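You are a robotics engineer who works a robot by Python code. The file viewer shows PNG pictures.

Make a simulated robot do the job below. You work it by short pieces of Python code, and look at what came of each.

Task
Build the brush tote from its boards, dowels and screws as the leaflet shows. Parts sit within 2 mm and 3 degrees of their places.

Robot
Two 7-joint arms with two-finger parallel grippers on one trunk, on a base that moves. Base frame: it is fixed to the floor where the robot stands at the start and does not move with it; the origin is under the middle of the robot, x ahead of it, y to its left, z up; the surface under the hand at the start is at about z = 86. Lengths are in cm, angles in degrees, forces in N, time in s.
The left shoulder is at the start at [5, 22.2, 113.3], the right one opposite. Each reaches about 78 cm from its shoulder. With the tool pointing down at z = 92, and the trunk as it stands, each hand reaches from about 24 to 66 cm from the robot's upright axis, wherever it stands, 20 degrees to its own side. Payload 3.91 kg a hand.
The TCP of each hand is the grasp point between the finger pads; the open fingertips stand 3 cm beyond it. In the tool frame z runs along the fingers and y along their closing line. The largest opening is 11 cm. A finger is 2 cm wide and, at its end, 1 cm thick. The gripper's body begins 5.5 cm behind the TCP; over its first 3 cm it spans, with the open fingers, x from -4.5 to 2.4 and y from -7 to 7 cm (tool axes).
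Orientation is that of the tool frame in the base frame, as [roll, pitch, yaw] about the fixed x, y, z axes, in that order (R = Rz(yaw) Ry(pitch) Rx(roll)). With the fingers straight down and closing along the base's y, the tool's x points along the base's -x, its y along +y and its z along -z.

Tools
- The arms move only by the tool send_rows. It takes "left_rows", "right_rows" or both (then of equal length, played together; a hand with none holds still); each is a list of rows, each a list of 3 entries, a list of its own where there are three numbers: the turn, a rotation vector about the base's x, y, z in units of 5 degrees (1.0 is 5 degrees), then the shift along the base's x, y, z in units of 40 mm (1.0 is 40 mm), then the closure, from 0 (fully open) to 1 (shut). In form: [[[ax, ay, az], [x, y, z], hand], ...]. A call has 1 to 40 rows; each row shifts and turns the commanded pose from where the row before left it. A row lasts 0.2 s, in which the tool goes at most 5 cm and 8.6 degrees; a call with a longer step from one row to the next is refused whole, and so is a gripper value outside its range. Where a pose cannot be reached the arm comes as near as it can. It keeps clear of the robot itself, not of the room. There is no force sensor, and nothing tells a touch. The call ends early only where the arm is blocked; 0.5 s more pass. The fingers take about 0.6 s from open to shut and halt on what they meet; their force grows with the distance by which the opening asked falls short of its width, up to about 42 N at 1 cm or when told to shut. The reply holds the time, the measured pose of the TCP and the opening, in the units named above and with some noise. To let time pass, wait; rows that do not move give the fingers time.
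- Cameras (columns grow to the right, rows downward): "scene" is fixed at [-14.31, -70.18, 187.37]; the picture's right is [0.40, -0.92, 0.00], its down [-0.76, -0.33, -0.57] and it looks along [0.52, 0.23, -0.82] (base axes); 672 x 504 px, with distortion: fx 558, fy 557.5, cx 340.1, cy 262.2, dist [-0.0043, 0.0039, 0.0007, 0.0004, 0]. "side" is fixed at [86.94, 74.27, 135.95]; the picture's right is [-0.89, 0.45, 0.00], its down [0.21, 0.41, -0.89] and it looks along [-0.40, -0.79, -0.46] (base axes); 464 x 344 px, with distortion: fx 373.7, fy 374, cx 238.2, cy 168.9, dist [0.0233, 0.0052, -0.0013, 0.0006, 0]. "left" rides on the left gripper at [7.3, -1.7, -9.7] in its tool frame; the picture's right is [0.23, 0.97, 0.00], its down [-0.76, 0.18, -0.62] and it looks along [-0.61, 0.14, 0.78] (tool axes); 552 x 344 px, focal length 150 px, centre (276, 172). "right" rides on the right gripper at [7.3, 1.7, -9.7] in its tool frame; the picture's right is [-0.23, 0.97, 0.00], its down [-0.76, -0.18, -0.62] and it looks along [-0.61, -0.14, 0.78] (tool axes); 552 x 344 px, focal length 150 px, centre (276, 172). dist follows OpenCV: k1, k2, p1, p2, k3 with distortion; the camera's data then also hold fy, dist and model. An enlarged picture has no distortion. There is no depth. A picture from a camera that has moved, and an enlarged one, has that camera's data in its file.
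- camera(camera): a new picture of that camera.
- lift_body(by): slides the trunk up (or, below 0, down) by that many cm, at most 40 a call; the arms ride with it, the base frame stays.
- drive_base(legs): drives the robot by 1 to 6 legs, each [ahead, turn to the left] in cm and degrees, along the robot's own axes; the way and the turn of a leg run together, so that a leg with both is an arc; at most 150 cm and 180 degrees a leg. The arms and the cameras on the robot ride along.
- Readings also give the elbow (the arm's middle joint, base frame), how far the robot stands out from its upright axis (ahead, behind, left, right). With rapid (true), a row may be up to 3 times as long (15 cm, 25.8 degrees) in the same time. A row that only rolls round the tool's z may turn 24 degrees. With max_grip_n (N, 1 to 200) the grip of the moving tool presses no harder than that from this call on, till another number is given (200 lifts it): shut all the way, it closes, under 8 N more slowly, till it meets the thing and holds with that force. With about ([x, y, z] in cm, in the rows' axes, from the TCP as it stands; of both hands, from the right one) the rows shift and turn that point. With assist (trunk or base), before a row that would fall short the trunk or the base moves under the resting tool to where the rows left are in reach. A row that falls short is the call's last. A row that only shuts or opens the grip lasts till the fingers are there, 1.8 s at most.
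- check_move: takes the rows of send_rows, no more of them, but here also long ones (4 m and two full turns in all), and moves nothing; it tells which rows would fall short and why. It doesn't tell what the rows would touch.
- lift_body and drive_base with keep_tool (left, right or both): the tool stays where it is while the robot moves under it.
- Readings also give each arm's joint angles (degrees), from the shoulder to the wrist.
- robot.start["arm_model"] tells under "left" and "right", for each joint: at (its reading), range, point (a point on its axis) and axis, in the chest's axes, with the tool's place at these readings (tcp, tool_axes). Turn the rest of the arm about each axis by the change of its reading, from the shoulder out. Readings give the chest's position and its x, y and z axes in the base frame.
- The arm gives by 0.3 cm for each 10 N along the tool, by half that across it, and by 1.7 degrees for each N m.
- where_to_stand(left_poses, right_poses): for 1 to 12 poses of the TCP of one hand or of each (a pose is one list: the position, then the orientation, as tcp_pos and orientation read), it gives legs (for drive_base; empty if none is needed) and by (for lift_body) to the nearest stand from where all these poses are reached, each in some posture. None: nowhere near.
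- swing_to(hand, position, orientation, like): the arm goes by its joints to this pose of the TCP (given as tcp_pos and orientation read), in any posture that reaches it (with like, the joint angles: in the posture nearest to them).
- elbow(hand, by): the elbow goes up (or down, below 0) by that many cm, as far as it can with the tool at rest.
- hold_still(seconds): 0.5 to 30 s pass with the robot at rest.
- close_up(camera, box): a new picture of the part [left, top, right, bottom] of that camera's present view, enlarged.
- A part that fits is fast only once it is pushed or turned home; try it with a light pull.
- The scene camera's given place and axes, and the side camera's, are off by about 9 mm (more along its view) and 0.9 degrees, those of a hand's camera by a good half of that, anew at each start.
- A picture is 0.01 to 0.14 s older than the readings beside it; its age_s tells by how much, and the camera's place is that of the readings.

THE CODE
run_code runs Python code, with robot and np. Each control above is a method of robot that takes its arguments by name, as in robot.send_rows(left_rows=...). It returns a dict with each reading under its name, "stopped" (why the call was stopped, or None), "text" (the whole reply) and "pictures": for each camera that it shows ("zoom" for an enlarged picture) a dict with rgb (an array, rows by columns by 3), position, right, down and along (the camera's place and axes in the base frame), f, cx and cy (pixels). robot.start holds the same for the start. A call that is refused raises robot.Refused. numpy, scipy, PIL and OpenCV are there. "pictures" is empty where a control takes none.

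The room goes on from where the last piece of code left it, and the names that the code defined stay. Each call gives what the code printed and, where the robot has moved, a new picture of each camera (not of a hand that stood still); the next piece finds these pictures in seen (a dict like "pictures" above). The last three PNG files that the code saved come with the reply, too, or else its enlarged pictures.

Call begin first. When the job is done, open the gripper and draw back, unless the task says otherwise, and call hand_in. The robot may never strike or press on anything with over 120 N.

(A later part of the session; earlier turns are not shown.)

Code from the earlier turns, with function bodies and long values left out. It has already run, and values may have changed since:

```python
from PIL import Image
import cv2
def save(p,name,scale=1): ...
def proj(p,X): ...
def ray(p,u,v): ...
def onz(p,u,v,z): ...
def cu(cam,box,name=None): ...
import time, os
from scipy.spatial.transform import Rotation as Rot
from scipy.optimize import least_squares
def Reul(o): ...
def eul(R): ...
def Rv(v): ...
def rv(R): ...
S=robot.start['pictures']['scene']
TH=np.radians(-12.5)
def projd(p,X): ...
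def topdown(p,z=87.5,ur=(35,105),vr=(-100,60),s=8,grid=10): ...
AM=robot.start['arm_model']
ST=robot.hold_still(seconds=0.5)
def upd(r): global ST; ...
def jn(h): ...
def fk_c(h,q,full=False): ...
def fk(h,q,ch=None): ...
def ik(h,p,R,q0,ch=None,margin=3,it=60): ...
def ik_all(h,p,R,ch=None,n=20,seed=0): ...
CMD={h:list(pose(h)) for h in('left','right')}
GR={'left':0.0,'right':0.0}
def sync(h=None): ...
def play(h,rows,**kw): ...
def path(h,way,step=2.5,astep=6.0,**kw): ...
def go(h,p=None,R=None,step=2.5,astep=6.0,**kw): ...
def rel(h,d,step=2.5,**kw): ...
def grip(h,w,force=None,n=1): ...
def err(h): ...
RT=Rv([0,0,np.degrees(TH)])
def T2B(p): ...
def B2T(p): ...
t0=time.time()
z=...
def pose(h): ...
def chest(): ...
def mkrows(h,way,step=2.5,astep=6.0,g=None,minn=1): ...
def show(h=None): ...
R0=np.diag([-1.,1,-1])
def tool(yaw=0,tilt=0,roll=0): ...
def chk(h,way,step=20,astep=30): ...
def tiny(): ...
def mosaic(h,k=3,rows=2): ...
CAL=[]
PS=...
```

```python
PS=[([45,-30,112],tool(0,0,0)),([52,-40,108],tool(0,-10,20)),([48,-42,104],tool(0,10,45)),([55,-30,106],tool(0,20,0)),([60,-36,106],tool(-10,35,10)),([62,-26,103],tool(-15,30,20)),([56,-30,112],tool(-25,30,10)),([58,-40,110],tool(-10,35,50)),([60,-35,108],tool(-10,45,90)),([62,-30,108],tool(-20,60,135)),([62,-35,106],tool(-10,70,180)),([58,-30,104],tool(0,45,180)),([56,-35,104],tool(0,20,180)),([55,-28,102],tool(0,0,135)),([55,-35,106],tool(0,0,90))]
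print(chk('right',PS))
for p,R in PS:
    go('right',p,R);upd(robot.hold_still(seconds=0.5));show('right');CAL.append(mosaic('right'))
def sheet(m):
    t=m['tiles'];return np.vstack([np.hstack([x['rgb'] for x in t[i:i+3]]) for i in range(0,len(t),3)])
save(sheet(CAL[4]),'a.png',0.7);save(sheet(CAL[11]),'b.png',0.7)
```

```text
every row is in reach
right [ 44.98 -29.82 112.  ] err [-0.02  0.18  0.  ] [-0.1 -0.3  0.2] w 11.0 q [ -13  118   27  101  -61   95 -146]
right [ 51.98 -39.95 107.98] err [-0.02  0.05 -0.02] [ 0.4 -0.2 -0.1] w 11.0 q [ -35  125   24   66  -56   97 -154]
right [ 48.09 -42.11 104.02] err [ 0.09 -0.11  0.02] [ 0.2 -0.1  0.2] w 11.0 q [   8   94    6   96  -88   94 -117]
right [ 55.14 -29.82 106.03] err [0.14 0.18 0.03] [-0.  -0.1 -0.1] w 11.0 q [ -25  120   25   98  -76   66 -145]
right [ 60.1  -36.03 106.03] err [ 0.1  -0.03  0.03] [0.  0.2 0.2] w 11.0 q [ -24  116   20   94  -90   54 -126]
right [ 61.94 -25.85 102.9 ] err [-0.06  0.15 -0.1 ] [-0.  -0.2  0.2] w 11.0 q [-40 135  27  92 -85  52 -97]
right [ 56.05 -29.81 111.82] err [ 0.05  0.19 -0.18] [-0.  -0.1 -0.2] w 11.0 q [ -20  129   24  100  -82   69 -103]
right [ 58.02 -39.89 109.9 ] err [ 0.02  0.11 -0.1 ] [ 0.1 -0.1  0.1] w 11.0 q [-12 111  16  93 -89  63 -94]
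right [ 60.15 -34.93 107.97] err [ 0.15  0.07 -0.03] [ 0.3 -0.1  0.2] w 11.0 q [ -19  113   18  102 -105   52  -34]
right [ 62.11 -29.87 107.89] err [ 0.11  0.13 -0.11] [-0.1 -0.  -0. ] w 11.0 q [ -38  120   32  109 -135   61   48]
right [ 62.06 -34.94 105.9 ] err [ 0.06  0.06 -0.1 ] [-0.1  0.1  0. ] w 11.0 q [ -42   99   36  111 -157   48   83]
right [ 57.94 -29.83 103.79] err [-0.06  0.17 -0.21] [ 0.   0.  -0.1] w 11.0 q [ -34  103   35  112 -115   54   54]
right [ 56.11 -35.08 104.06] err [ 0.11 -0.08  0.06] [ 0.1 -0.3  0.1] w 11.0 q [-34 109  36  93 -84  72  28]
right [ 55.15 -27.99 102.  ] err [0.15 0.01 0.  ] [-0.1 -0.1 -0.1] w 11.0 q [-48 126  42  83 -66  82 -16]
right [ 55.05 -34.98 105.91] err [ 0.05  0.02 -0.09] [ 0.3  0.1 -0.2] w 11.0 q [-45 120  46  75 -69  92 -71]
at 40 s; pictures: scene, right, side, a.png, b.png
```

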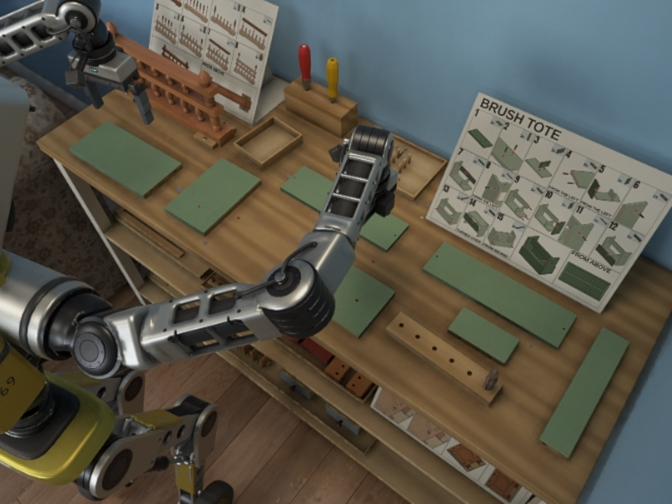

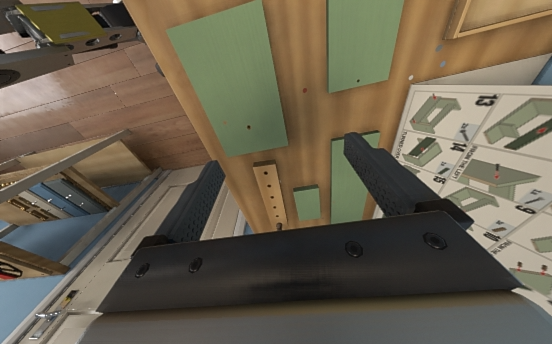

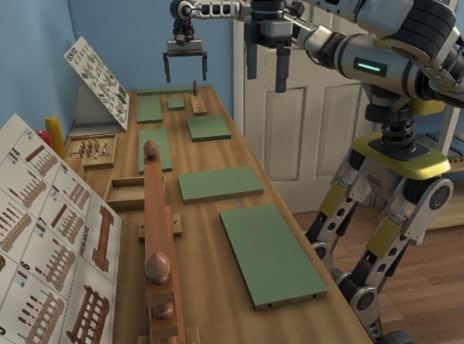

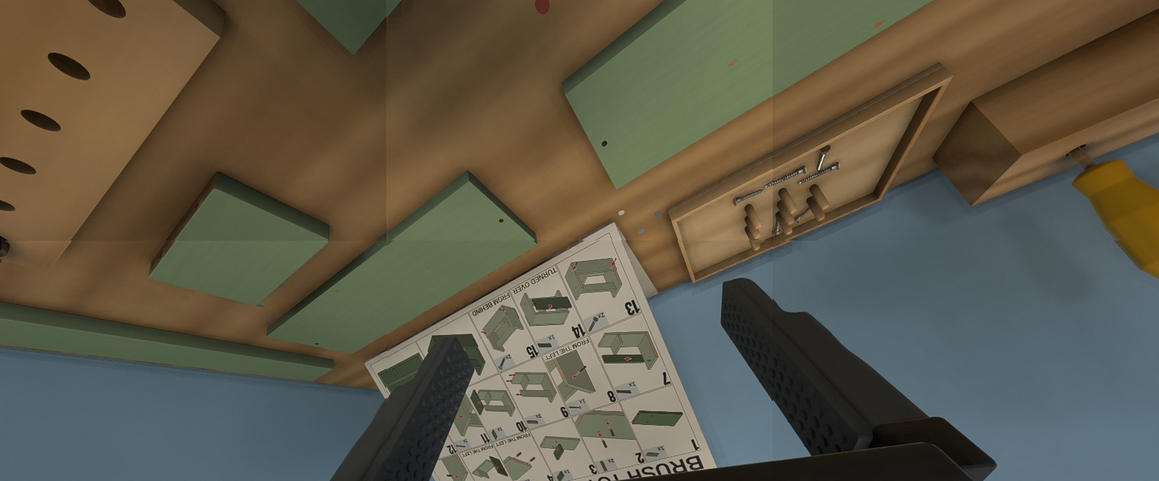

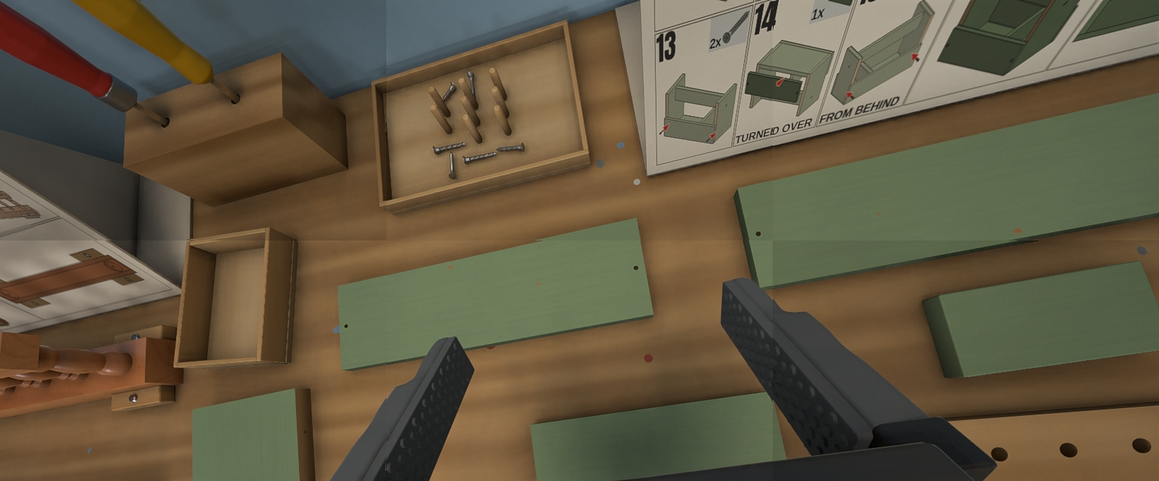

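```python
go('right',[42,-45,115],tool(0,0,90))
PL=[([48,12,112],tool(0,0,0)),([50,5,104],tool(0,-10,-20)),([55,0,102],tool(0,15,0)),([56,-8,104],tool(-25,20,0)),([58,-15,106],tool(-35,30,-20)),([55,-12,104],tool(-30,25,-60)),([55,-5,103],tool(-20,15,-100)),([58,-8,105],tool(-30,35,-140)),([58,-12,104],tool(-30,45,-180)),([55,0,102],tool(-10,20,-180)),([52,10,104],tool(0,0,-135)),([50,15,108],tool(0,0,-90))]
print(chk('left',PL))
PL2=[(p,R@Rv([0,0,0])) for p,R in PL]
print([l for l in ST['text'].split('\n') if 'allow' in l])
```

```text
left hand would fall short: row 5, 6, 7, 8, 9, 10 (row 5: joint 2 at its end (1 is at the shoulder); short by 2.0 cm and 6.0 degrees; another posture of the arm reaches the last pose; with assist the robot looks for a place from which the rows are in reach)
["right joints allow a turn about the tool's z of: [270.0, -90.0]"]
at 42 s; pictures: scene, right, side
```

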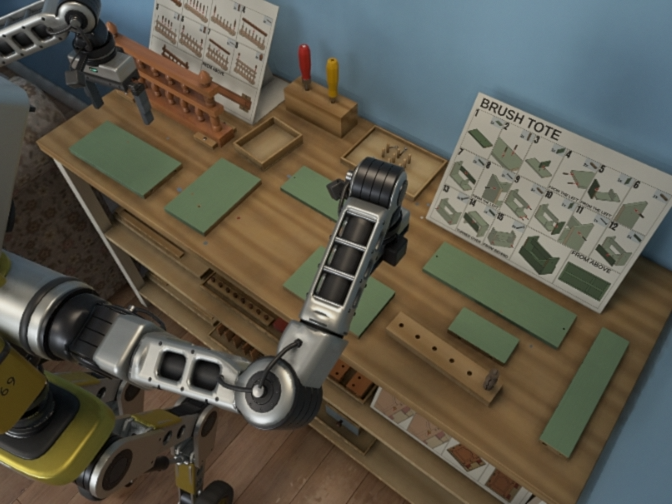

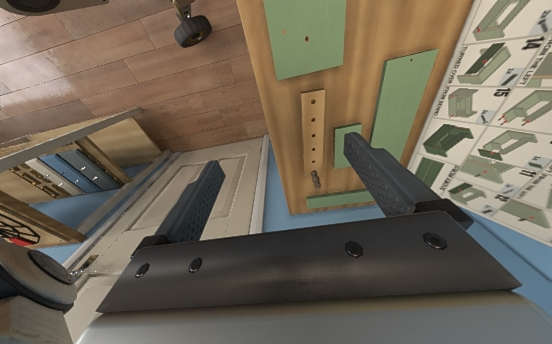

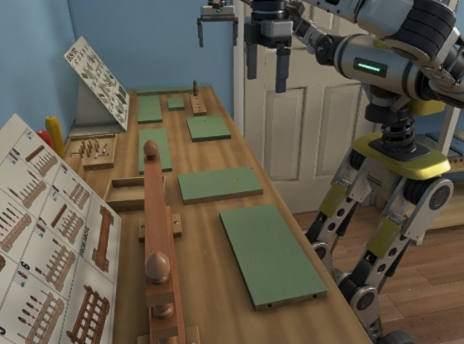

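```python
Mir=np.diag([1.,-1,1])
qr=np.array([-13,118,27,101,-61,95,-146.])
pr,Rr,P,A=fk_c('right',qr,True)
import itertools
best=[]
for s in itertools.product([1,-1],repeat=4):
    sg=np.array([1,1,s[0],1,s[1],s[2],s[3]])
    pl,Rl=fk_c('left',qr*sg);best.append((np.linalg.norm(pl-Mir@pr),np.round(rv(Rl.T@(Mir@Rr@Mir))),sg))
for b in sorted(best,key=lambda x:x[0])[:4]: print(b)
for m,q in ik_all('left',[48,25,112],tool(0,0,-90),n=16): print(round(m),np.round(q),np.round(chest()[0]+chest()[1]@fk_c('left',q,True)[2][3]))
```

```text
(np.float64(0.015417467079649081), array([-0.,  0.,  0.]), array([1, 1, 1, 1, 1, 1, 1]))
(np.float64(0.022409316563979795), array([ -0.,   0., -68.]), array([ 1,  1,  1,  1,  1,  1, -1]))
(np.float64(4.738349532117249), array([-119.,    0.,   15.]), array([ 1,  1, -1,  1, -1,  1, -1]))
(np.float64(4.742762756530635), array([-105.,  -71.,   55.]), array([ 1,  1, -1,  1, -1,  1,  1]))
18 [ 131.   17. -129.   66.  -45.   87.  -68.] [ 21.  35. 131.]
15 [ 116.   23. -100.   66.  -68.  100.  -59.] [ 23.  38. 125.]
7 [ 136.   12. -140.   66.  -34.   83.  -73.] [ 20.  32. 133.]
3 [103.  22. -76.  66. -86. 112. -56.] [ 25.  38. 120.]
3 [103.  22. -76.  66. -86. 112. -56.] [ 25.  38. 120.]
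3 [103.  22. -76.  66. -86. 112. -56.] [ 25.  38. 120.]
3 [103.  22. -76.  66. -86. 112. -56.] [ 25.  38. 120.]
at 42 s; pictures: none, as the robot has not moved
```

```python
PL=[([48,15,112],tool(0,0,0)),([50,12,104],tool(0,-10,-20)),([55,8,102],tool(-10,15,0)),([54,4,104],tool(-40,25,0)),([54,0,106],tool(-50,35,-10)),([54,2,104],tool(-45,30,-50)),([54,5,103],tool(-40,25,-100)),([55,2,105],tool(-45,40,-140)),([55,0,104],tool(-45,50,-180)),([54,6,102],tool(-30,25,-180)),([52,14,104],tool(0,0,-135)),([50,18,108],tool(0,0,-90))]
t=chk('left',PL);print(t)
if 'every row' in t:
  for p,R in PL:
    go('left',p,R);upd(robot.hold_still(seconds=0.5));show('left');CAL.append(mosaic('left'))
  save(sheet(CAL[-4]),'a.png',0.7)
```

```text
every row is in reach
left [ 47.93  14.83 111.88] err [-0.07 -0.17 -0.12] [ 0.2 -0.2  0.2] w 10.99 q [ 113   11  -93   65  -71  101 -137]
left [ 50.08  12.14 103.97] err [ 0.08  0.14 -0.03] [-0.2  0.1  0.1] w 10.99 q [ 104    0  -97   48  -69  102 -124]
left [ 54.99   7.98 102.12] err [-0.01 -0.02  0.12] [ 0.1 -0.1  0. ] w 10.99 q [ 104    2  -99   61  -83   77 -143]
left [ 54.05   4.01 103.98] err [ 0.05  0.01 -0.02] [-0.3 -0.   0. ] w 10.99 q [ 102    6  -93   70  -84   68 -168]
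left [ 53.92   0.03 105.95] err [-0.08  0.03 -0.05] [0.  0.1 0.1] w 10.99 q [ 100    6  -89   72  -84   60 -165]
left [ 54.02   2.07 103.95] err [ 0.02  0.07 -0.05] [ 0.1 -0.   0. ] w 10.99 q [ 102    6  -94   72  -83   62 -121]
left [ 53.88   5.03 102.96] err [-0.12  0.03 -0.04] [ 0.1 -0.3  0. ] w 10.99 q [103   8 -96  72 -81  65 -68]
left [ 54.93   1.86 105.17] err [-0.07 -0.14  0.17] [0.3 0.2 0.2] w 10.99 q [103  11 -96  77 -84  50 -29]
left [ 55.    -0.03 103.99] err [-0.   -0.03 -0.01] [-0.1 -0.  -0.1] w 10.99 q [100  12 -98  83 -95  37  20]
left [ 53.99   5.93 102.13] err [-0.01 -0.07  0.13] [-0.   0.4  0.3] w 10.99 q [ 105    8 -101   74  -83   63   24]
left [ 51.9   14.   104.11] err [-0.1  -0.    0.11] [-0.1  0.1  0.4] w 10.99 q [ 106    5 -101   56  -71   92   -7]
left [ 49.9   18.04 108.02] err [-0.1   0.04  0.02] [-0.  -0.1  0. ] w 10.99 q [110  14 -97  64 -72  96 -53]
at 67 s; pictures: scene, left, side, a.png
```

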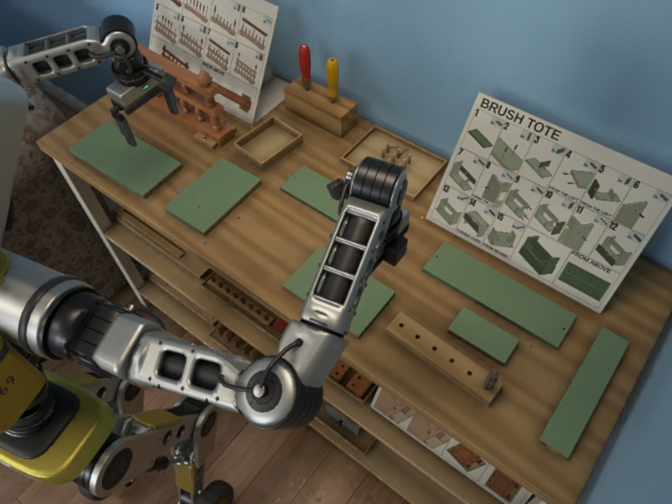

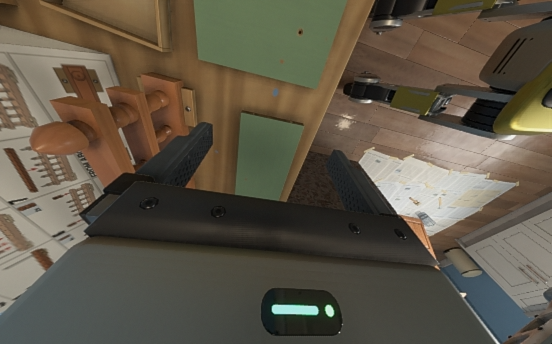

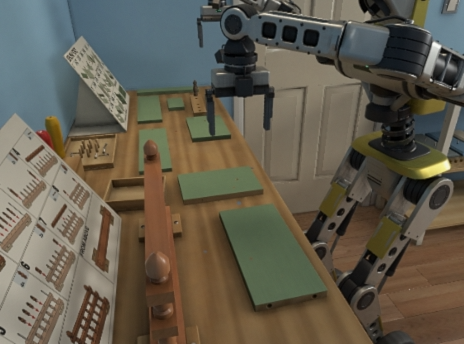

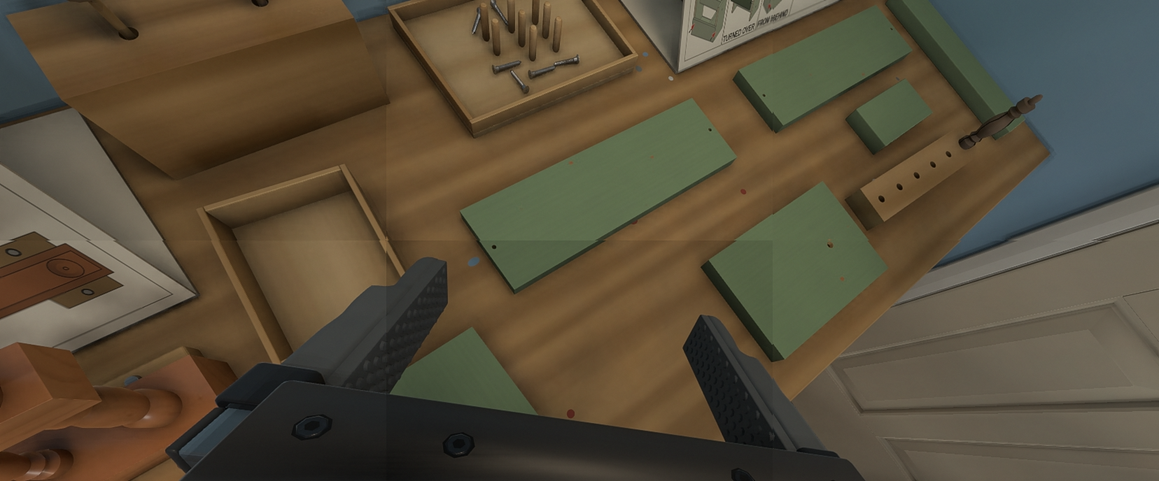

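```python
def orth(M):
    U,_,Vt=np.linalg.svd(M);return U@Vt
def camR(p): return orth(np.c_[p['right'],p['down'],p['along']])
HE0={'left':(np.array([7.3,-1.7,-9.7]),orth(np.array([[0.227,0.974,0],[-0.76,0.177,-0.625],[-0.609,0.142,0.781]]).T)),
     'right':(np.array([7.3,1.7,-9.7]),orth(np.array([[-0.227,0.974,0],[-0.76,-0.177,-0.625],[-0.609,-0.142,0.781]]).T))}
for c in('scene','side'):
    p=robot.start['pictures'][c];HE0[c]=(RT.T@p['position'],RT.T@camR(p))
HE={k:(v[0].copy(),v[1].copy()) for k,v in HE0.items()}
class V:
    def __init__(s,z,cam,tp=None):
        s.rgb=z['rgb'];s.f=z['f'];s.fy=z.get('fy',z['f']);s.cx=z['cx'];s.cy=z['cy'];s.cam=cam;s.tp=tp;s.dist=z.get('dist')
    def ext(s):
        p,R=HE[s.cam]
        if s.tp is None: return p,R
        return s.tp[0]+s.tp[1]@p,s.tp[1]@R
    def proj(s,X,depth=False):
        p,R=s.ext();Y=(np.atleast_2d(np.array(X,float))-p)@R;zz=np.maximum(Y[:,2],1e-3)
        x=Y[:,0]/zz;y=Y[:,1]/zz
        if s.dist is not None:
            k1,k2,p1,p2,k3=s.dist;r2=x*x+y*y;g=1+k1*r2+k2*r2*r2
            x,y=x*g+2*p1*x*y+p2*(r2+2*x*x),y*g+p1*(r2+2*y*y)+2*p2*x*y
        q=np.c_[s.f*x+s.cx,s.fy*y+s.cy]
        return (q,Y[:,2]) if depth else q
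    def ray(s,u,v):
        p,R=s.ext();x=(u-s.cx)/s.f;y=(v-s.cy)/s.fy
        if s.dist is not None: x,y=cv2.undistortPoints(np.array([[[x,y]]],float),np.eye(3),np.array(s.dist,float))[0,0]
        d=R@np.array([x,y,1.]);return p,d/np.linalg.norm(d)
    def on(s,u,v,z=None,P=None,n=None):
        p,d=s.ray(u,v)
        if z is not None: P=np.array([0,0,z]);n=np.array([0,0,1.])
        return p+d*((np.array(P)-p)@n)/(d@n)
    def inside(s,q,m=0): return (q[...,0]>=m)&(q[...,1]>=m)&(q[...,0]<s.rgb.shape[1]-1-m)&(q[...,1]<s.rgb.shape[0]-1-m)
def rect(views,c,e1,e2,w,h,s):
    # plane picture centred on c; e1 to the right, e2 downward
    a=(np.arange(int(w*s))-(int(w*s)-1)/2)/s;b=(np.arange(int(h*s))-(int(h*s)-1)/2)/s
    A,B=np.meshgrid(a,b);X=np.array(c,float)+A.reshape(-1,1)*np.array(e1,float)+B.reshape(-1,1)*np.array(e2,float)
    out=np.zeros(A.shape+(3,),np.uint8);ok=np.zeros(A.shape,bool)
    for v in (views if isinstance(views,list) else [views]):
        q,d=v.proj(X,True);m=(v.inside(q)&(d>0)).reshape(A.shape)
        if not m.any(): continue
        q=q.astype(np.float32)
        im=cv2.remap(v.rgb,q[:,0].reshape(A.shape),q[:,1].reshape(A.shape),cv2.INTER_CUBIC)
        out[m]=im[m];ok|=m
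    return out,ok
FIX={'scene':[],'side':[]}
for x in range(30,660,160):
    for y in (90,205,320,385):
        if (y>300 and x<300) or (y<100 and x>450): continue
        FIX['scene'].append(V(cu('scene',[min(x,504),y,min(x,504)+168,min(y+126,504)]),'scene'))
for x in (60,150,240):
    for y in (70,135,200,258):
        FIX['side'].append(V(cu('side',[x,y,x+100,y+75]),'side'))
def tmap(views,ur,vr,z,s,grid=10,gain=1.3):
    im,ok=rect(views,[(ur[0]+ur[1])/2,(vr[0]+vr[1])/2,z],[0,-1,0],[-1,0,0],vr[1]-vr[0],ur[1]-ur[0],s)
    im=(im*gain).clip(0,255).astype(np.uint8)
    for u in np.arange(np.ceil(ur[0]/grid)*grid,ur[1],grid):
        y=int((ur[1]-u)*s);cv2.putText(im,'%g'%u,(2,y+4),0,0.4,(255,255,0),1)
        for v in np.arange(np.ceil(vr[0]/grid)*grid,vr[1],grid): cv2.circle(im,(int((vr[1]-v)*s),y),1,(255,255,0),-1)
    for v in np.arange(np.ceil(vr[0]/grid)*grid,vr[1],grid):
        cv2.putText(im,'%g'%v,(int((vr[1]-v)*s)-8,12),0,0.4,(255,255,0),1)
    return im
save(tmap(FIX['scene'],(38,100),(-20,56),86,16,5),'a.png');save(tmap(FIX['scene'],(38,100),(-95,-19),86,16,5),'b.png')
```

```text
at 67 s; pictures: a.png, b.png
```

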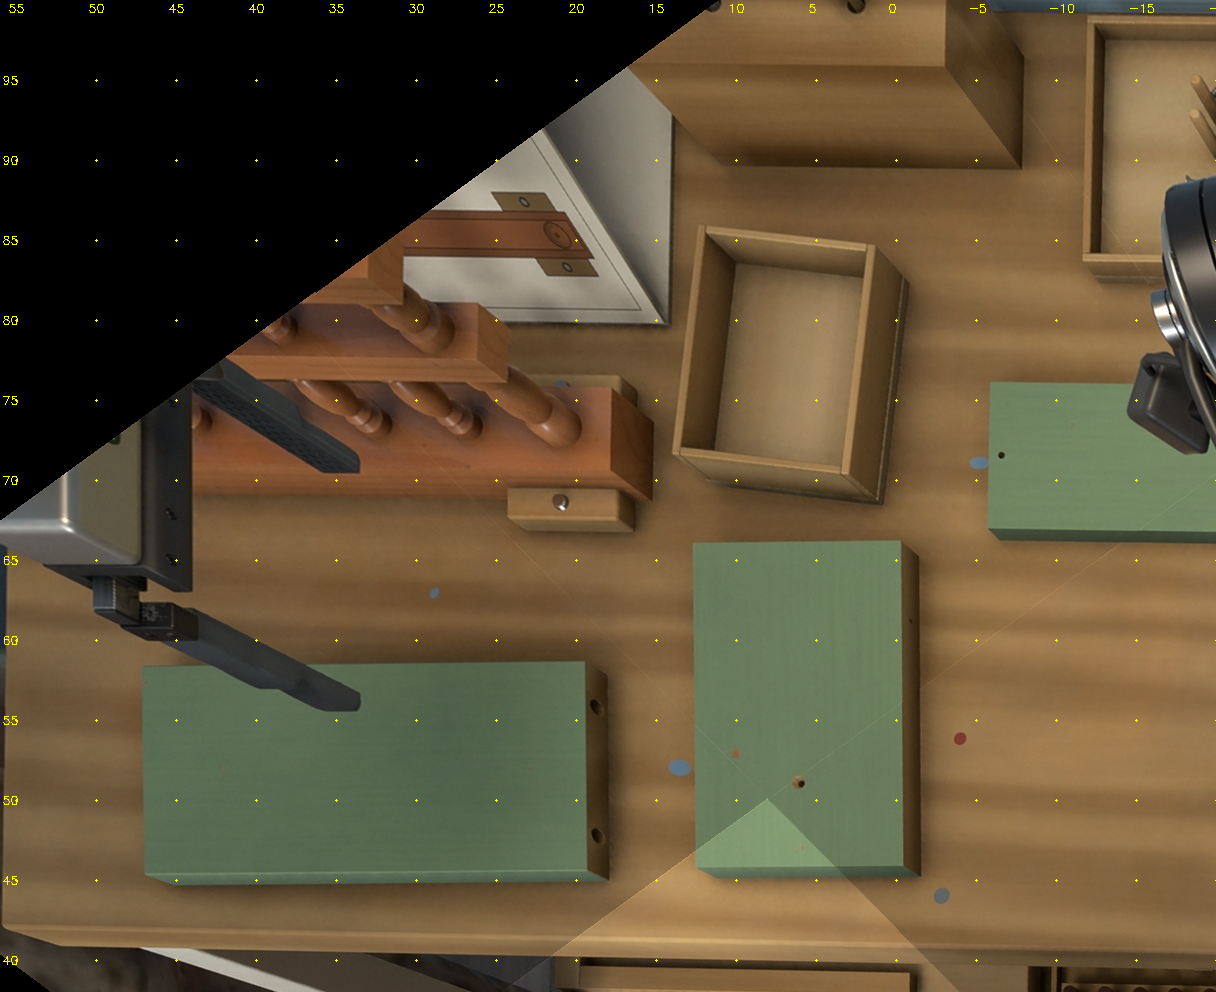

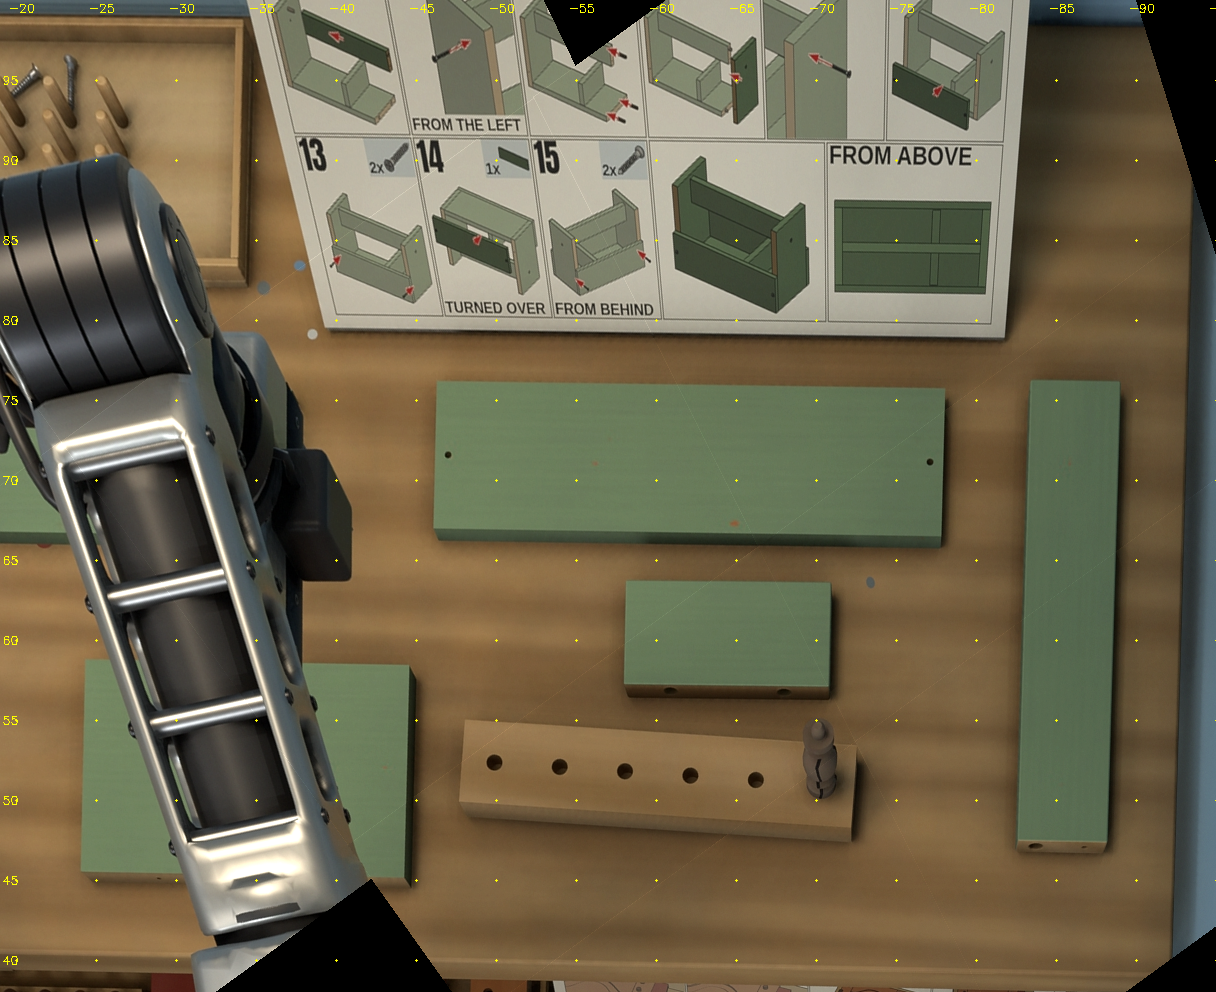

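```python
sc=HE['scene'][0]
def lift(u,v,z): p=np.array([u,v,86.]);return p+(sc-p)*(z-86)/(sc[2]-86)
LM=[(63,29,86,.3),(52.1,13.6,86,.6),(53.9,-4,86,.4),(44.1,-2.8,86,.5),(71.1,-5.1,86,.5),(82,-35.4,86,.4),(83.4,-37.7,86,.35),(79.2,-38.5,86,.33),(63.7,-73.3,86,.3),(62,-36.5,86,.35),
(71.6,-6.5,87.2,.22),(71.6,-47,87.2,.22),(71.2,-77.1,87.2,.22),(71.2,-36.4,87.2,.22),(52.4,-49.9,88.2,.5),(52.1,-53.9,88.2,.5),(51.8,-58,88.2,.5),(51.6,-62.1,88.2,.5),(51.3,-66.2,88.2,.5)]
LP=np.array([lift(*l[:3]) for l in LM]);LR=np.array([l[3] for l in LM])
from scipy import ndimage as ndi
def blob(views,c,rad,win=1.2,s=40,e1=(0,-1,0),e2=(-1,0,0),dark=False):
    w=2*(win+rad*1.6)
    im,ok=rect(views,c,e1,e2,w,w,s)
    n=im.shape[0]
    if ok.mean()<0.7: return None
    f=cv2.GaussianBlur(im.astype(np.float32),(0,0),1.2)+6
    g=np.log(f)
    k=int(rad*s*4)|1
    bg=cv2.medianBlur(im,min(k+20,255)|1).astype(np.float32)+6
    d=g-np.log(bg);m=d.mean(2)
    D=np.maximum(-m,0) if dark else np.sqrt(((d-m[...,None])**2).sum(2)*6+m*m)
    D[~ndi.binary_erosion(ok,iterations=4)]=0
    resp=cv2.GaussianBlur(D,(0,0),rad*s*0.5)-cv2.GaussianBlur(D,(0,0),rad*s*1.2)
    yy,xx=np.mgrid[:n,:n];cc=(n-1)/2
    resp[np.hypot(xx-cc,yy-cc)>win*s]=-1
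    j,i=np.unravel_index(resp.argmax(),resp.shape)
    near=np.hypot(xx-i,yy-j)<rad*s*0.7
    lev=np.percentile(D[near],60)
    if lev<0.15: return None
    lab,_=ndi.label(D>lev*0.5);
    if lab[j,i]==0: return None
    M=ndi.binary_fill_holes(lab==lab[j,i]);A=M.sum()/s/s
    if not (0.5<A/(np.pi*rad*rad)<1.9): return None
    y,x=yy[M].mean(),xx[M].mean()
    if np.hypot(xx[M]-x,yy[M]-y).max()>rad*s*1.7: return None
    if not ok[ndi.binary_dilation(M,iterations=6)].all(): return None
    return np.array(c,float)+np.array(e1)*(x-cc)/s+np.array(e2)*(y-cc)/s,np.sqrt(A/np.pi)
GROUPS=[[V(t,m['h'],m['cmd']) for t in m['tiles']] for m in CAL]+[FIX['scene'],FIX['side']]
def detect(win):
    obs=[]
    for gi,G in enumerate(GROUPS):
        for li,(P,rad) in enumerate(zip(LP,LR)):
            vs=[v for v in G if v.inside(v.proj(P)[0],-40) and v.proj(P,True)[1][0]>1]
            if not vs: continue
            p,R=vs[0].ext();dist=np.linalg.norm(P-p)
            if (p[2]-P[2])/dist<0.3 or (gi<len(CAL) and dist>70): continue
            b=blob(vs,P,rad,win*(2 if gi==len(CAL)+1 else 1))
            if b is None: continue
            d=(b[0]-p)@R;obs.append((gi,li,d/np.linalg.norm(d)))
    return obs
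def ba(obs,use='cmd',sp=0.02,sr=0.03,fs=1.0):
    cams=['left','right','scene','side'];nP=len(CAL)
    gi=np.array([o[0] for o in obs]);li=np.array([o[1] for o in obs]);D=np.array([o[2] for o in obs])
    def unpack(x):
        he={c:(HE0[c][0]+x[6*i:6*i+3],HE0[c][1]@Rv(x[6*i+3:6*i+6])) for i,c in enumerate(cams)}
        return he,LP+x[30:30+LP.size].reshape(-1,3),x[30+LP.size:].reshape(-1,6)
    def res(x,raw=False):
        he,P,dp=unpack(x);Ps=[];Rs=[];dR=Rot.from_rotvec(np.radians(dp[:,3:])).as_matrix();pri=[]
        for k,m in enumerate(CAL):
            p,R=m[use];h=m['h'];p=p+dp[k,:3]+x[24:27]*(h=='left')+x[27:30]*(h=='right');R=dR[k]@R
            pri.append((p-m['meas'][0])/0.08)
            Ps.append(p+R@he[h][0]);Rs.append(R@he[h][1])
        for c in cams[2:]: Ps.append(he[c][0]);Rs.append(he[c][1])
        Ps=np.array(Ps);Rs=np.array(Rs)
        Y=np.einsum('ni,nij->nj',P[li]-Ps[gi],Rs[gi]);dist=np.linalg.norm(Y,axis=1)
        e=(Y/dist[:,None]-D)
        if raw: return np.linalg.norm(e,axis=1)*dist
        sig=np.sqrt(0.015**2+(dist*np.where(gi<nP,0.0006,0.00015))**2)*fs
        e=e*(dist/sig)[:,None];nn=np.linalg.norm(e,axis=1,keepdims=True);e=e*np.sqrt(4*np.log1p(nn**2/4))/np.maximum(nn,1e-9)
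        return np.r_[e.ravel(),x[:24]/1.0,x[24:30]/0.15,(dp/np.array([sp]*3+[sr]*3)).ravel(),x[30:30+LP.size]/3,np.ravel(pri)]
    s=least_squares(res,np.zeros(30+LP.size+6*nP),max_nfev=25)
    return unpack(s.x)+(res(s.x,True),s.x,s.cost)
t0=time.time()
for win,fs in((1.2,8),(0.5,1)):
    obs=detect(win);he,P,dp,e,x,cost=ba(obs,fs=fs);HE.update(he);LP=P
    print(len(obs),np.percentile(e,[50,80,95]),cost,time.time()-t0);print(x[:30].reshape(5,6))
print(LP);print(np.bincount([o[1] for o in obs]),np.bincount([o[0] for o in obs]));print(dp.std(0))
```

```text
48 [0.05  0.145 0.752] 56.31921338924558 7.678325891494751
[[-0.446  0.378  0.795  0.051  0.446 -0.11 ]
 [-0.091  0.105  0.934  0.453 -0.446 -0.278]
 [-0.226 -0.16   0.008  0.035 -0.388  0.404]
 [ 0.195 -0.01   0.081  0.072 -0.476 -0.056]
 [-0.034 -0.009  0.019  0.058  0.074 -0.052]]
51 [0.019 0.06  0.166] 94.62161779530842 14.754243850708008
[[ 0.431 -0.022  0.852 -1.077  0.741 -0.088]
 [-0.153  0.127  0.895  0.578 -0.439 -0.487]
 [ 0.082  0.164  0.498 -0.17  -0.483  0.299]
 [ 1.048  0.908  1.655 -0.161 -0.012 -0.931]
 [-0.03  -0.013  0.024  0.054  0.077 -0.058]]
[[ 62.256  29.872  86.423]
 [ 51.319  14.554  86.422]
 [ 53.161  -3.036  86.27 ]
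 [ 43.068  -2.307  86.968]
 [ 69.834  -4.741  87.006]
 [ 81.126 -34.649  86.092]
 [ 82.801 -36.812  85.82 ]
 [ 78.285 -37.72   86.15 ]
 [ 62.801 -72.577  86.054]
 [ 60.916 -36.482  86.127]
 [ 70.092  -6.388  87.307]
 [ 69.827 -46.541  87.555]
 [ 69.594 -76.276  86.117]
 [ 69.331 -36.814  87.203]
 [ 50.225 -49.668  88.935]
 [ 49.994 -53.628  88.844]
 [ 49.759 -57.603  88.818]
 [ 49.883 -61.5    87.974]
 [ 50.1   -65.437  86.98 ]]
[ 1  1  1  2  2 20  1  2  2  1  1  2  3  1  3  3  3  1  1] [ 2  1  2  1  1  1  1  2  1  1  1  1  0  0  1  1  0  1  1  1  1  0  0  4  0  0  0 17  9]
[0.005 0.008 0.006 0.006 0.005 0.007]
at 67 s; pictures: none, as the robot has not moved
```

```python
HE={k:(v[0].copy(),v[1].copy()) for k,v in HE0.items()}
LP=np.array([lift(*l[:3]) for l in LM])
v=GROUPS[11][1];t=CAL[11]['tiles'][1]
print(v.ext(),RT.T@t['position'],RT.T@camR(t),v.f,v.cx,v.cy)
for k in (11,20):
  for t in CAL[k]['tiles']: print(t['f'],t['cx'],t['cy'],t['rgb'].shape)
save(tmap(GROUPS[11],(38,100),(-80,20),86,10,10),'a.png')
save(tmap(GROUPS[23],(38,100),(-80,20),86,10,10),'b.png')
```

```text
(array([ 56.303, -31.7  , 116.021]), array([[-0.16 , -0.98 ,  0.121],
       [-0.974,  0.177,  0.142],
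       [-0.161, -0.096, -0.982]])) [ 56.2   -31.544 116.   ] [[-0.159 -0.979  0.124]
 [-0.974  0.176  0.142]
 [-0.161 -0.098 -0.982]] 450.2 276.0 514.5
450.2 825.6 514.5 (344, 552, 3)
450.2 276.0 514.5 (344, 552, 3)
450.2 -273.6 514.5 (344, 552, 3)
450.2 825.6 173.5 (344, 552, 3)
450.2 276.0 173.5 (344, 552, 3)
450.2 -273.6 173.5 (344, 552, 3)
450.2 825.6 514.5 (344, 552, 3)
450.2 276.0 514.5 (344, 552, 3)
450.2 -273.6 514.5 (344, 552, 3)
450.2 825.6 173.5 (344, 552, 3)
450.2 276.0 173.5 (344, 552, 3)
450.2 -273.6 173.5 (344, 552, 3)
at 67 s; pictures: a.png, b.png
```

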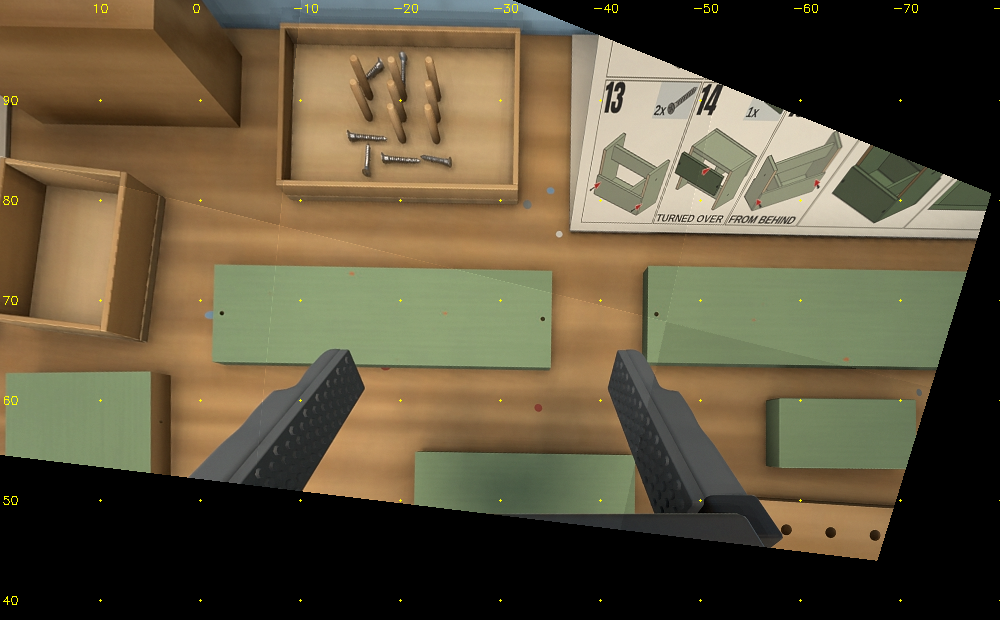

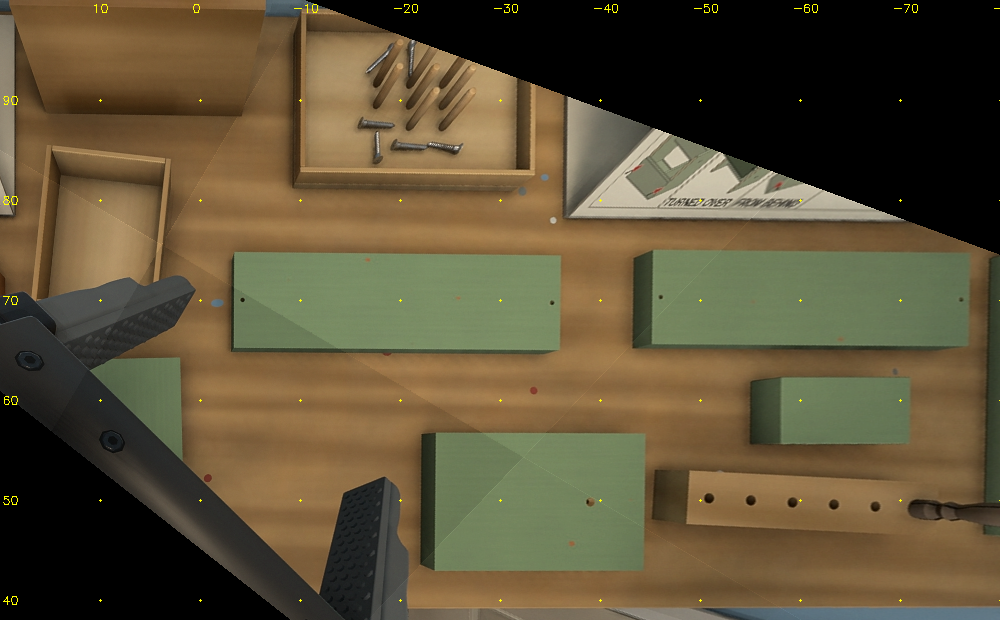

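```python
sh=np.array([-1.7,3.1,0])
LP=np.array([lift(*l[:3]) for l in LM])+sh;LP[9]=[60.3,-33.5,86];LP[13]=[69,-33.7,87.2]
HE['scene']=(HE0['scene'][0]+sh,HE0['scene'][1])
for win,fs in((1.5,12),(1.0,4),(0.4,1),(0.3,1)):
    obs=detect(win);he,P,dp,e,x,cost=ba(obs,fs=fs);HE.update(he);LP=P
    print(len(obs),np.percentile(e,[50,80,95]),cost)
print(x[:30].reshape(5,6))
print(LP);print(np.bincount([o[1] for o in obs]),np.bincount([o[0] for o in obs]));print(dp.std(0))
```

```text
241 [0.071 0.125 0.282] 92.47096019401758
280 [0.051 0.098 0.141] 103.61374720920513
283 [0.022 0.045 0.107] 347.59586301927453
283 [0.022 0.044 0.108] 344.99291385012776
[[-0.553  0.074  0.028  0.007  0.863  0.511]
 [-0.184 -0.371  1.074  0.703  0.178 -0.126]
 [-0.669  0.645 -0.148  0.139 -1.215  0.11 ]
 [-0.238  0.049 -0.467 -0.12  -0.187 -0.012]
 [-0.014  0.009  0.021  0.041  0.059 -0.054]]
[[ 60.871  32.761  86.018]
 [ 49.93   17.051  86.024]
 [ 51.766  -0.85   86.057]
 [ 41.919   0.29   86.059]
 [ 68.905  -1.946  86.156]
 [ 79.819 -32.439  86.047]
 [ 81.192 -34.695  86.029]
 [ 76.937 -35.528  86.036]
 [ 61.539 -70.45   86.064]
 [ 60.053 -33.482  86.061]
 [ 68.659  -4.163  87.234]
 [ 68.646 -44.38   87.234]
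 [ 68.147 -74.01   87.255]
 [ 68.173 -33.804  87.243]
 [ 49.4   -47.603  88.061]
 [ 49.148 -51.602  88.059]
 [ 48.89  -55.594  88.066]
 [ 48.635 -59.593  88.077]
 [ 48.378 -63.57   88.097]]
[ 9 10 13 10 11 21 19 20 13 20 14 19 12 20 16 15 17 13 11] [15 14 10 15  9 12 11 13  9  9  7 12  9 11 11  7  5 11  8 11 11  4  4 13  8  4  2 17 11]
[0.022 0.021 0.026 0.044 0.025 0.044]
at 67 s; pictures: none, as the robot has not moved
```

```python
he2,P2,dp2,e2,x2,cost=ba(obs,sp=0.15,sr=0.3)
print(np.percentile(e2,[50,80,95]),cost);print(x2[:30].reshape(5,6))
for k,m in enumerate(CAL):
    off=x2[24:27] if m['h']=='left' else x2[27:30]
    print(m['h'][0],np.round(dp2[k,:3]+off,2),np.round(dp2[k,3:],2),'| read',np.round(m['meas'][0]-m['cmd'][0],2),np.round(rv(m['meas'][1]@m['cmd'][1].T),2))
print(P2-LP)
```

```text
[0.006 0.013 0.03 ] 78.48752630325079
[[-0.52   0.049  0.106 -0.068  0.858  0.444]
 [-0.163 -0.383  1.144  0.649  0.22  -0.183]
 [-0.56   0.724 -0.159  0.097 -1.21   0.062]
 [-0.381 -0.096 -0.392 -0.176 -0.247 -0.057]
 [-0.028 -0.003  0.017  0.051  0.065 -0.048]]
r [-0.    0.1   0.01] [-0.21 -0.11  0.03] | read [-0.02  0.18  0.  ] [-0.1 -0.3  0.2]
r [ 0.03  0.05 -0.03] [ 0.21 -0.16 -0.18] | read [-0.02  0.05 -0.02] [ 0.39 -0.24 -0.09]
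r [0.1 0.  0. ] [0.21 0.   0.11] | read [ 0.09 -0.11  0.02] [ 0.17 -0.1   0.16]
r [ 0.13  0.12 -0.02] [-0.07 -0.06 -0.14] | read [0.14 0.18 0.03] [-0.  -0.1 -0.1]
r [ 0.07  0.01 -0.02] [-0.03  0.1   0.17] | read [ 0.1  -0.03  0.03] [0.05 0.19 0.23]
r [-0.03  0.1  -0.1 ] [-0.03 -0.25  0.15] | read [-0.06  0.15 -0.1 ] [-0.02 -0.21  0.16]
r [ 0.02  0.14 -0.13] [-0.   -0.03 -0.1 ] | read [ 0.05  0.19 -0.18] [-0.01 -0.12 -0.15]
r [ 0.05  0.1  -0.07] [ 0.01 -0.06  0.05] | read [ 0.02  0.11 -0.1 ] [ 0.11 -0.15  0.07]
r [ 0.08  0.08 -0.02] [0.1  0.08 0.12] | read [ 0.15  0.07 -0.03] [ 0.3  -0.05  0.2 ]
r [ 0.1   0.08 -0.06] [-0.05  0.13  0.18] | read [ 0.11  0.13 -0.11] [-0.12 -0.03 -0.02]
r [ 0.08  0.07 -0.09] [-0.14  0.08  0.02] | read [ 0.06  0.06 -0.1 ] [-0.12  0.12  0.02]
r [-0.02  0.08 -0.19] [-0.02  0.03 -0.02] | read [-0.06  0.17 -0.21] [ 0.   0.  -0.1]
r [0.07 0.01 0.03] [ 0.19 -0.15  0.11] | read [ 0.11 -0.08  0.06] [ 0.09 -0.3   0.13]
r [ 0.07 -0.01 -0.02] [-0.1   0.1  -0.18] | read [0.15 0.01 0.  ] [-0.07 -0.07 -0.1 ]
r [ 0.07  0.09 -0.07] [ 0.2  -0.05 -0.24] | read [ 0.05  0.02 -0.09] [ 0.3  0.1 -0.2]
l [-0.06 -0.06 -0.05] [ 0.18 -0.08  0.11] | read [-0.07 -0.17 -0.12] [ 0.2 -0.2  0.2]
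l [ 0.04  0.04 -0.01] [-0.28  0.2   0.  ] | read [ 0.08  0.14 -0.03] [-0.21  0.14  0.14]
l [-0.03  0.03  0.04] [0.09 0.09 0.  ] | read [-0.01 -0.02  0.12] [ 0.08 -0.12  0.03]
l [-0.01 -0.    0.  ] [-0.13 -0.02  0.  ] | read [ 0.05  0.01 -0.02] [-0.27 -0.04  0.02]
l [-0.02  0.02 -0.01] [0.08 0.   0.06] | read [-0.08  0.03 -0.05] [0.01 0.11 0.11]
l [ 0.01  0.05 -0.  ] [ 0.03 -0.03 -0.18] | read [ 0.02  0.07 -0.05] [ 0.06 -0.04  0.02]
l [-0.07  0.01 -0.04] [-0.02 -0.1  -0.08] | read [-0.12  0.03 -0.04] [ 0.06 -0.31  0.04]
l [-0.06 -0.05  0.08] [ 0.38  0.09 -0.01] | read [-0.07 -0.14  0.17] [0.31 0.2  0.19]
l [0.02 0.01 0.  ] [-0.02 -0.03 -0.05] | read [-0.   -0.03 -0.01] [-0.12 -0.03 -0.08]
l [-0.03 -0.07  0.12] [-0.02  0.19  0.14] | read [-0.01 -0.07  0.13] [-0.01  0.35  0.32]
l [-0.1  -0.04  0.06] [-0.14  0.09  0.26] | read [-0.1  -0.    0.11] [-0.14  0.14  0.4 ]
l [-0.05  0.01  0.01] [-0.14 -0.21 -0.07] | read [-0.1   0.04  0.02] [-0.  -0.1  0. ]
[[-0.068 -0.099  0.022]
 [-0.029 -0.075  0.036]
 [ 0.003 -0.023 -0.011]
 [ 0.02  -0.053 -0.01 ]
 [ 0.005 -0.017 -0.041]
 [ 0.005  0.024 -0.006]
 [ 0.     0.029  0.   ]
 [ 0.012  0.024 -0.005]
 [ 0.081  0.024 -0.   ]
 [ 0.034  0.01  -0.018]
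 [ 0.005 -0.015 -0.04 ]
 [ 0.038  0.022 -0.011]
 [ 0.082  0.032  0.007]
 [ 0.026  0.012 -0.019]
 [ 0.053  0.022 -0.019]
 [ 0.057  0.022 -0.017]
 [ 0.062  0.021 -0.019]
 [ 0.064  0.023 -0.024]
 [ 0.069  0.02  -0.03 ]]
at 67 s; pictures: none, as the robot has not moved
```

```python
def blend(c,m,k=0.7): return c[0]+k*(m[0]-c[0]),Rv(k*rv(m[1]@c[1].T))@c[1]
for m in CAL: m['mix']=blend(m['cmd'],m['meas'])
he,P,dp,e,x,cost=ba(obs,use='mix',sp=0.045,sr=0.1);HE.update(he);LP=P
print(np.percentile(e,[50,80,95]));print(x[:30].reshape(5,6));print(dp.std(0))
for k,m in enumerate(CAL):
    tp=(m['mix'][0]+dp[k,:3]+(x[24:27] if m['h']=='left' else x[27:30]),Rv(dp[k,3:])@m['mix'][1])
    for v in GROUPS[k]: v.tp=tp
# boxes: (centre, half sizes, R)
def box(lo,hi): lo=np.array(lo,float);hi=np.array(hi,float);return ((lo+hi)/2,np.abs(hi-lo)/2,np.eye(3))
def xf(boxes,T): return [(T[0]+T[1]@c,h,T[1]@R) for c,h,R in boxes]
def gboxes(tp,w,pad=0.15):
    B=[box([-4.5,-8,-13],[2.6,8,-5.3])]
    for s in(1,-1):
        B+=[box([-1-pad,s*(w/2-0.03),0],[1+pad,s*(w/2+1+pad),3+pad]),box([-1.4-pad,s*(w/2-0.03),-5.5],[1.4+pad,s*(w/2+1.6+pad),0.6])]
    return xf(B,tp)
def hidden(p,X,boxes,eps=0.06):
    hid=np.zeros(len(X),bool)
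    for c,h,R in boxes:
        o=(p-c)@R;d=(X-p)@R;d=np.where(np.abs(d)<1e-9,1e-9,d);hh=np.maximum(h-eps,1e-3)
        t1=(-hh-o)/d;t2=(hh-o)/d;tn=np.minimum(t1,t2).max(1);tf=np.maximum(t1,t2).min(1)
        hid|=(tn<tf)&(tn<1)&(tf>0)
    return hid
def edgepts(boxes,p,ds=0.5,end=0.3):
    X=[];D=[];I=[]
    for bi,(c,h,R) in enumerate(boxes):
        o=(p-c)@R
        for a in range(3):
            b,d=(a+1)%3,(a+2)%3
            for sb in(1,-1):
                for sd in(1,-1):
                    if not(sb*o[b]>h[b] or sd*o[d]>h[d]): continue
                    L=h[a]-min(end,h[a]*0.4);t=np.linspace(-L,L,max(3,int(2*L/ds)+1))
                    Y=np.zeros((len(t),3));Y[:,a]=t;Y[:,b]=sb*h[b];Y[:,d]=sd*h[d]
                    X.append(c+Y@R.T);D.append(np.tile(R[:,a],(len(t),1)));I.append(np.c_[np.full(len(t),bi),Y/h])
    return np.vstack(X),np.vstack(D),np.vstack(I)
def lg(v):
    if not hasattr(v,'lg'): v.lg=np.log(cv2.GaussianBlur(v.rgb.astype(np.float32),(0,0),0.8)+12)
    return v.lg
def findedges(v,boxes,win,occ=[],ds=0.5,thr=0.035,zmin=None):
    p,R=v.ext();X,D,I=edgepts(boxes,p,ds)
    q,z=v.proj(X,True);ok=v.inside(q,5)&(z>2)
    ok&=~hidden(p,X,boxes+occ+getattr(v,'occ',[]))
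    if zmin is not None: ok&=X[:,2]>zmin
    X,D,I,q,z=X[ok],D[ok],I[ok],q[ok],z[ok]
    if len(X)==0: return None
    t=v.proj(X+0.01*D)-q;t/=np.linalg.norm(t,axis=1,keepdims=True);n=np.c_[-t[:,1],t[:,0]]
    W=np.maximum(win*v.f/z,2.5);K=int(np.ceil(W.max()))+2;s=np.arange(-K,K+0.1,0.5)
    prof=0
    for a in(-3,-1.5,0,1.5,3):
        Q=(q[:,None]+n[:,None]*s[None,:,None]+a*t[:,None]).astype(np.float32)
        prof=prof+cv2.remap(lg(v),Q[...,0],Q[...,1],cv2.INTER_LINEAR,borderMode=cv2.BORDER_REPLICATE)/5
    g=prof[:,4:]-prof[:,:-4];m=g.mean(2,keepdims=True);G=np.sqrt(4*((g-m)**2).sum(2)+m[...,0]**2)/2;s2=s[2:-2]
    Gw=G*np.exp(-0.5*(s2[None]/W[:,None])**2*1.5)*(np.abs(s2[None])<=W[:,None])
    j=np.clip(Gw.argmax(1),1,len(s2)-2);i=np.arange(len(j))
    a,b,c=G[i,j-1],G[i,j],G[i,j+1];good=(b>thr)&(b>=a)&(b>=c)
    off=s2[j]+0.25*(a-c)/np.minimum(a-2*b+c,-1e-9)
    return dict(v=v,I=I[good],q=(q+n*off[:,None])[good],n=n[good],z=z[good],g=b[good])
def fit(views,fn,x0,sig,wins=(0.6,0.3,0.15,0.08),occ=[],ds=0.5,quiet=False,zmin=None,thr=0.035):
    x0=np.array(x0,float);x=x0.copy();sig=np.array(sig,float)
    for win in wins:
        E=[e for e in (findedges(v,fn(x),win,occ,ds,thr,zmin) for v in views) if e is not None and len(e['q'])]
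        def res(x,raw=False):
            B=fn(x);C=np.array([b[0] for b in B]);Hh=np.array([b[1] for b in B]);RR=np.array([b[2] for b in B]);out=[]
            for e in E:
                bi=e['I'][:,0].astype(int);X=C[bi]+np.einsum('nij,nj->ni',RR[bi],Hh[bi]*e['I'][:,1:])
                out.append(((e['v'].proj(X)-e['q'])*e['n']).sum(1)*e['z']/e['v'].f)
            r=np.concatenate(out)
            if raw: return r
            c=max(win/4,0.02);r=np.sign(r)*np.sqrt(np.log1p((r/c)**2))*c/0.06
            return np.r_[r,(x-x0)/sig]
        s=least_squares(res,x,x_scale=sig,max_nfev=20);x=s.x
    r=res(x,True)
    try: sd=np.sqrt(np.diag(np.linalg.inv(s.jac.T@s.jac)))
    except Exception: sd=None
    if not quiet: print(' fit',np.round(x,3),'n',len(r),'med',round(float(np.median(np.abs(r))),3),'sd',np.round(sd,2))
    return x
def draw(v,boxes=[],pts=[],occ=[],gain=1.3,col=(255,0,255),scale=1):
    im=(v.rgb*gain).clip(0,255).astype(np.uint8)
    if scale!=1: im=cv2.resize(im,None,fx=scale,fy=scale,interpolation=cv2.INTER_CUBIC)
    if len(boxes):
        p,_=v.ext();X,D,I=edgepts(boxes,p,0.25,0);q,z=v.proj(X,True);ok=v.inside(q)&(z>1)&~hidden(p,X,boxes+occ+getattr(v,'occ',[]))
        for a in (q[ok]+0.5)*scale-0.5: cv2.circle(im,(int(a[0]*8),int(a[1]*8)),5,col,-1,cv2.LINE_AA,3)
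    for P in pts:
        a=(v.proj(P)[0]+0.5)*scale-0.5
        if np.abs(a).max()<5000: cv2.drawMarker(im,(int(round(a[0])),int(round(a[1]))),(0,255,255),cv2.MARKER_CROSS,9,1)
    return im
for k,m in enumerate(CAL):
    for v in GROUPS[k]: v.occ=gboxes(v.tp,11)
ZT=86.04
save(tmap(FIX['scene'],(36,80),(-90,55),87.6,9,5),'a.png')
```

```text
[0.007 0.014 0.031]
[[-0.514  0.054  0.094 -0.038  0.811  0.525]
 [-0.166 -0.373  1.151  0.64   0.174 -0.179]
 [-0.615  0.685 -0.196  0.133 -1.209  0.074]
 [-0.36  -0.084 -0.333 -0.204 -0.241 -0.042]
 [ 0.002  0.009  0.004  0.008  0.012 -0.014]]
[0.02  0.028 0.017 0.059 0.056 0.06 ]
at 67 s; pictures: a.png
```

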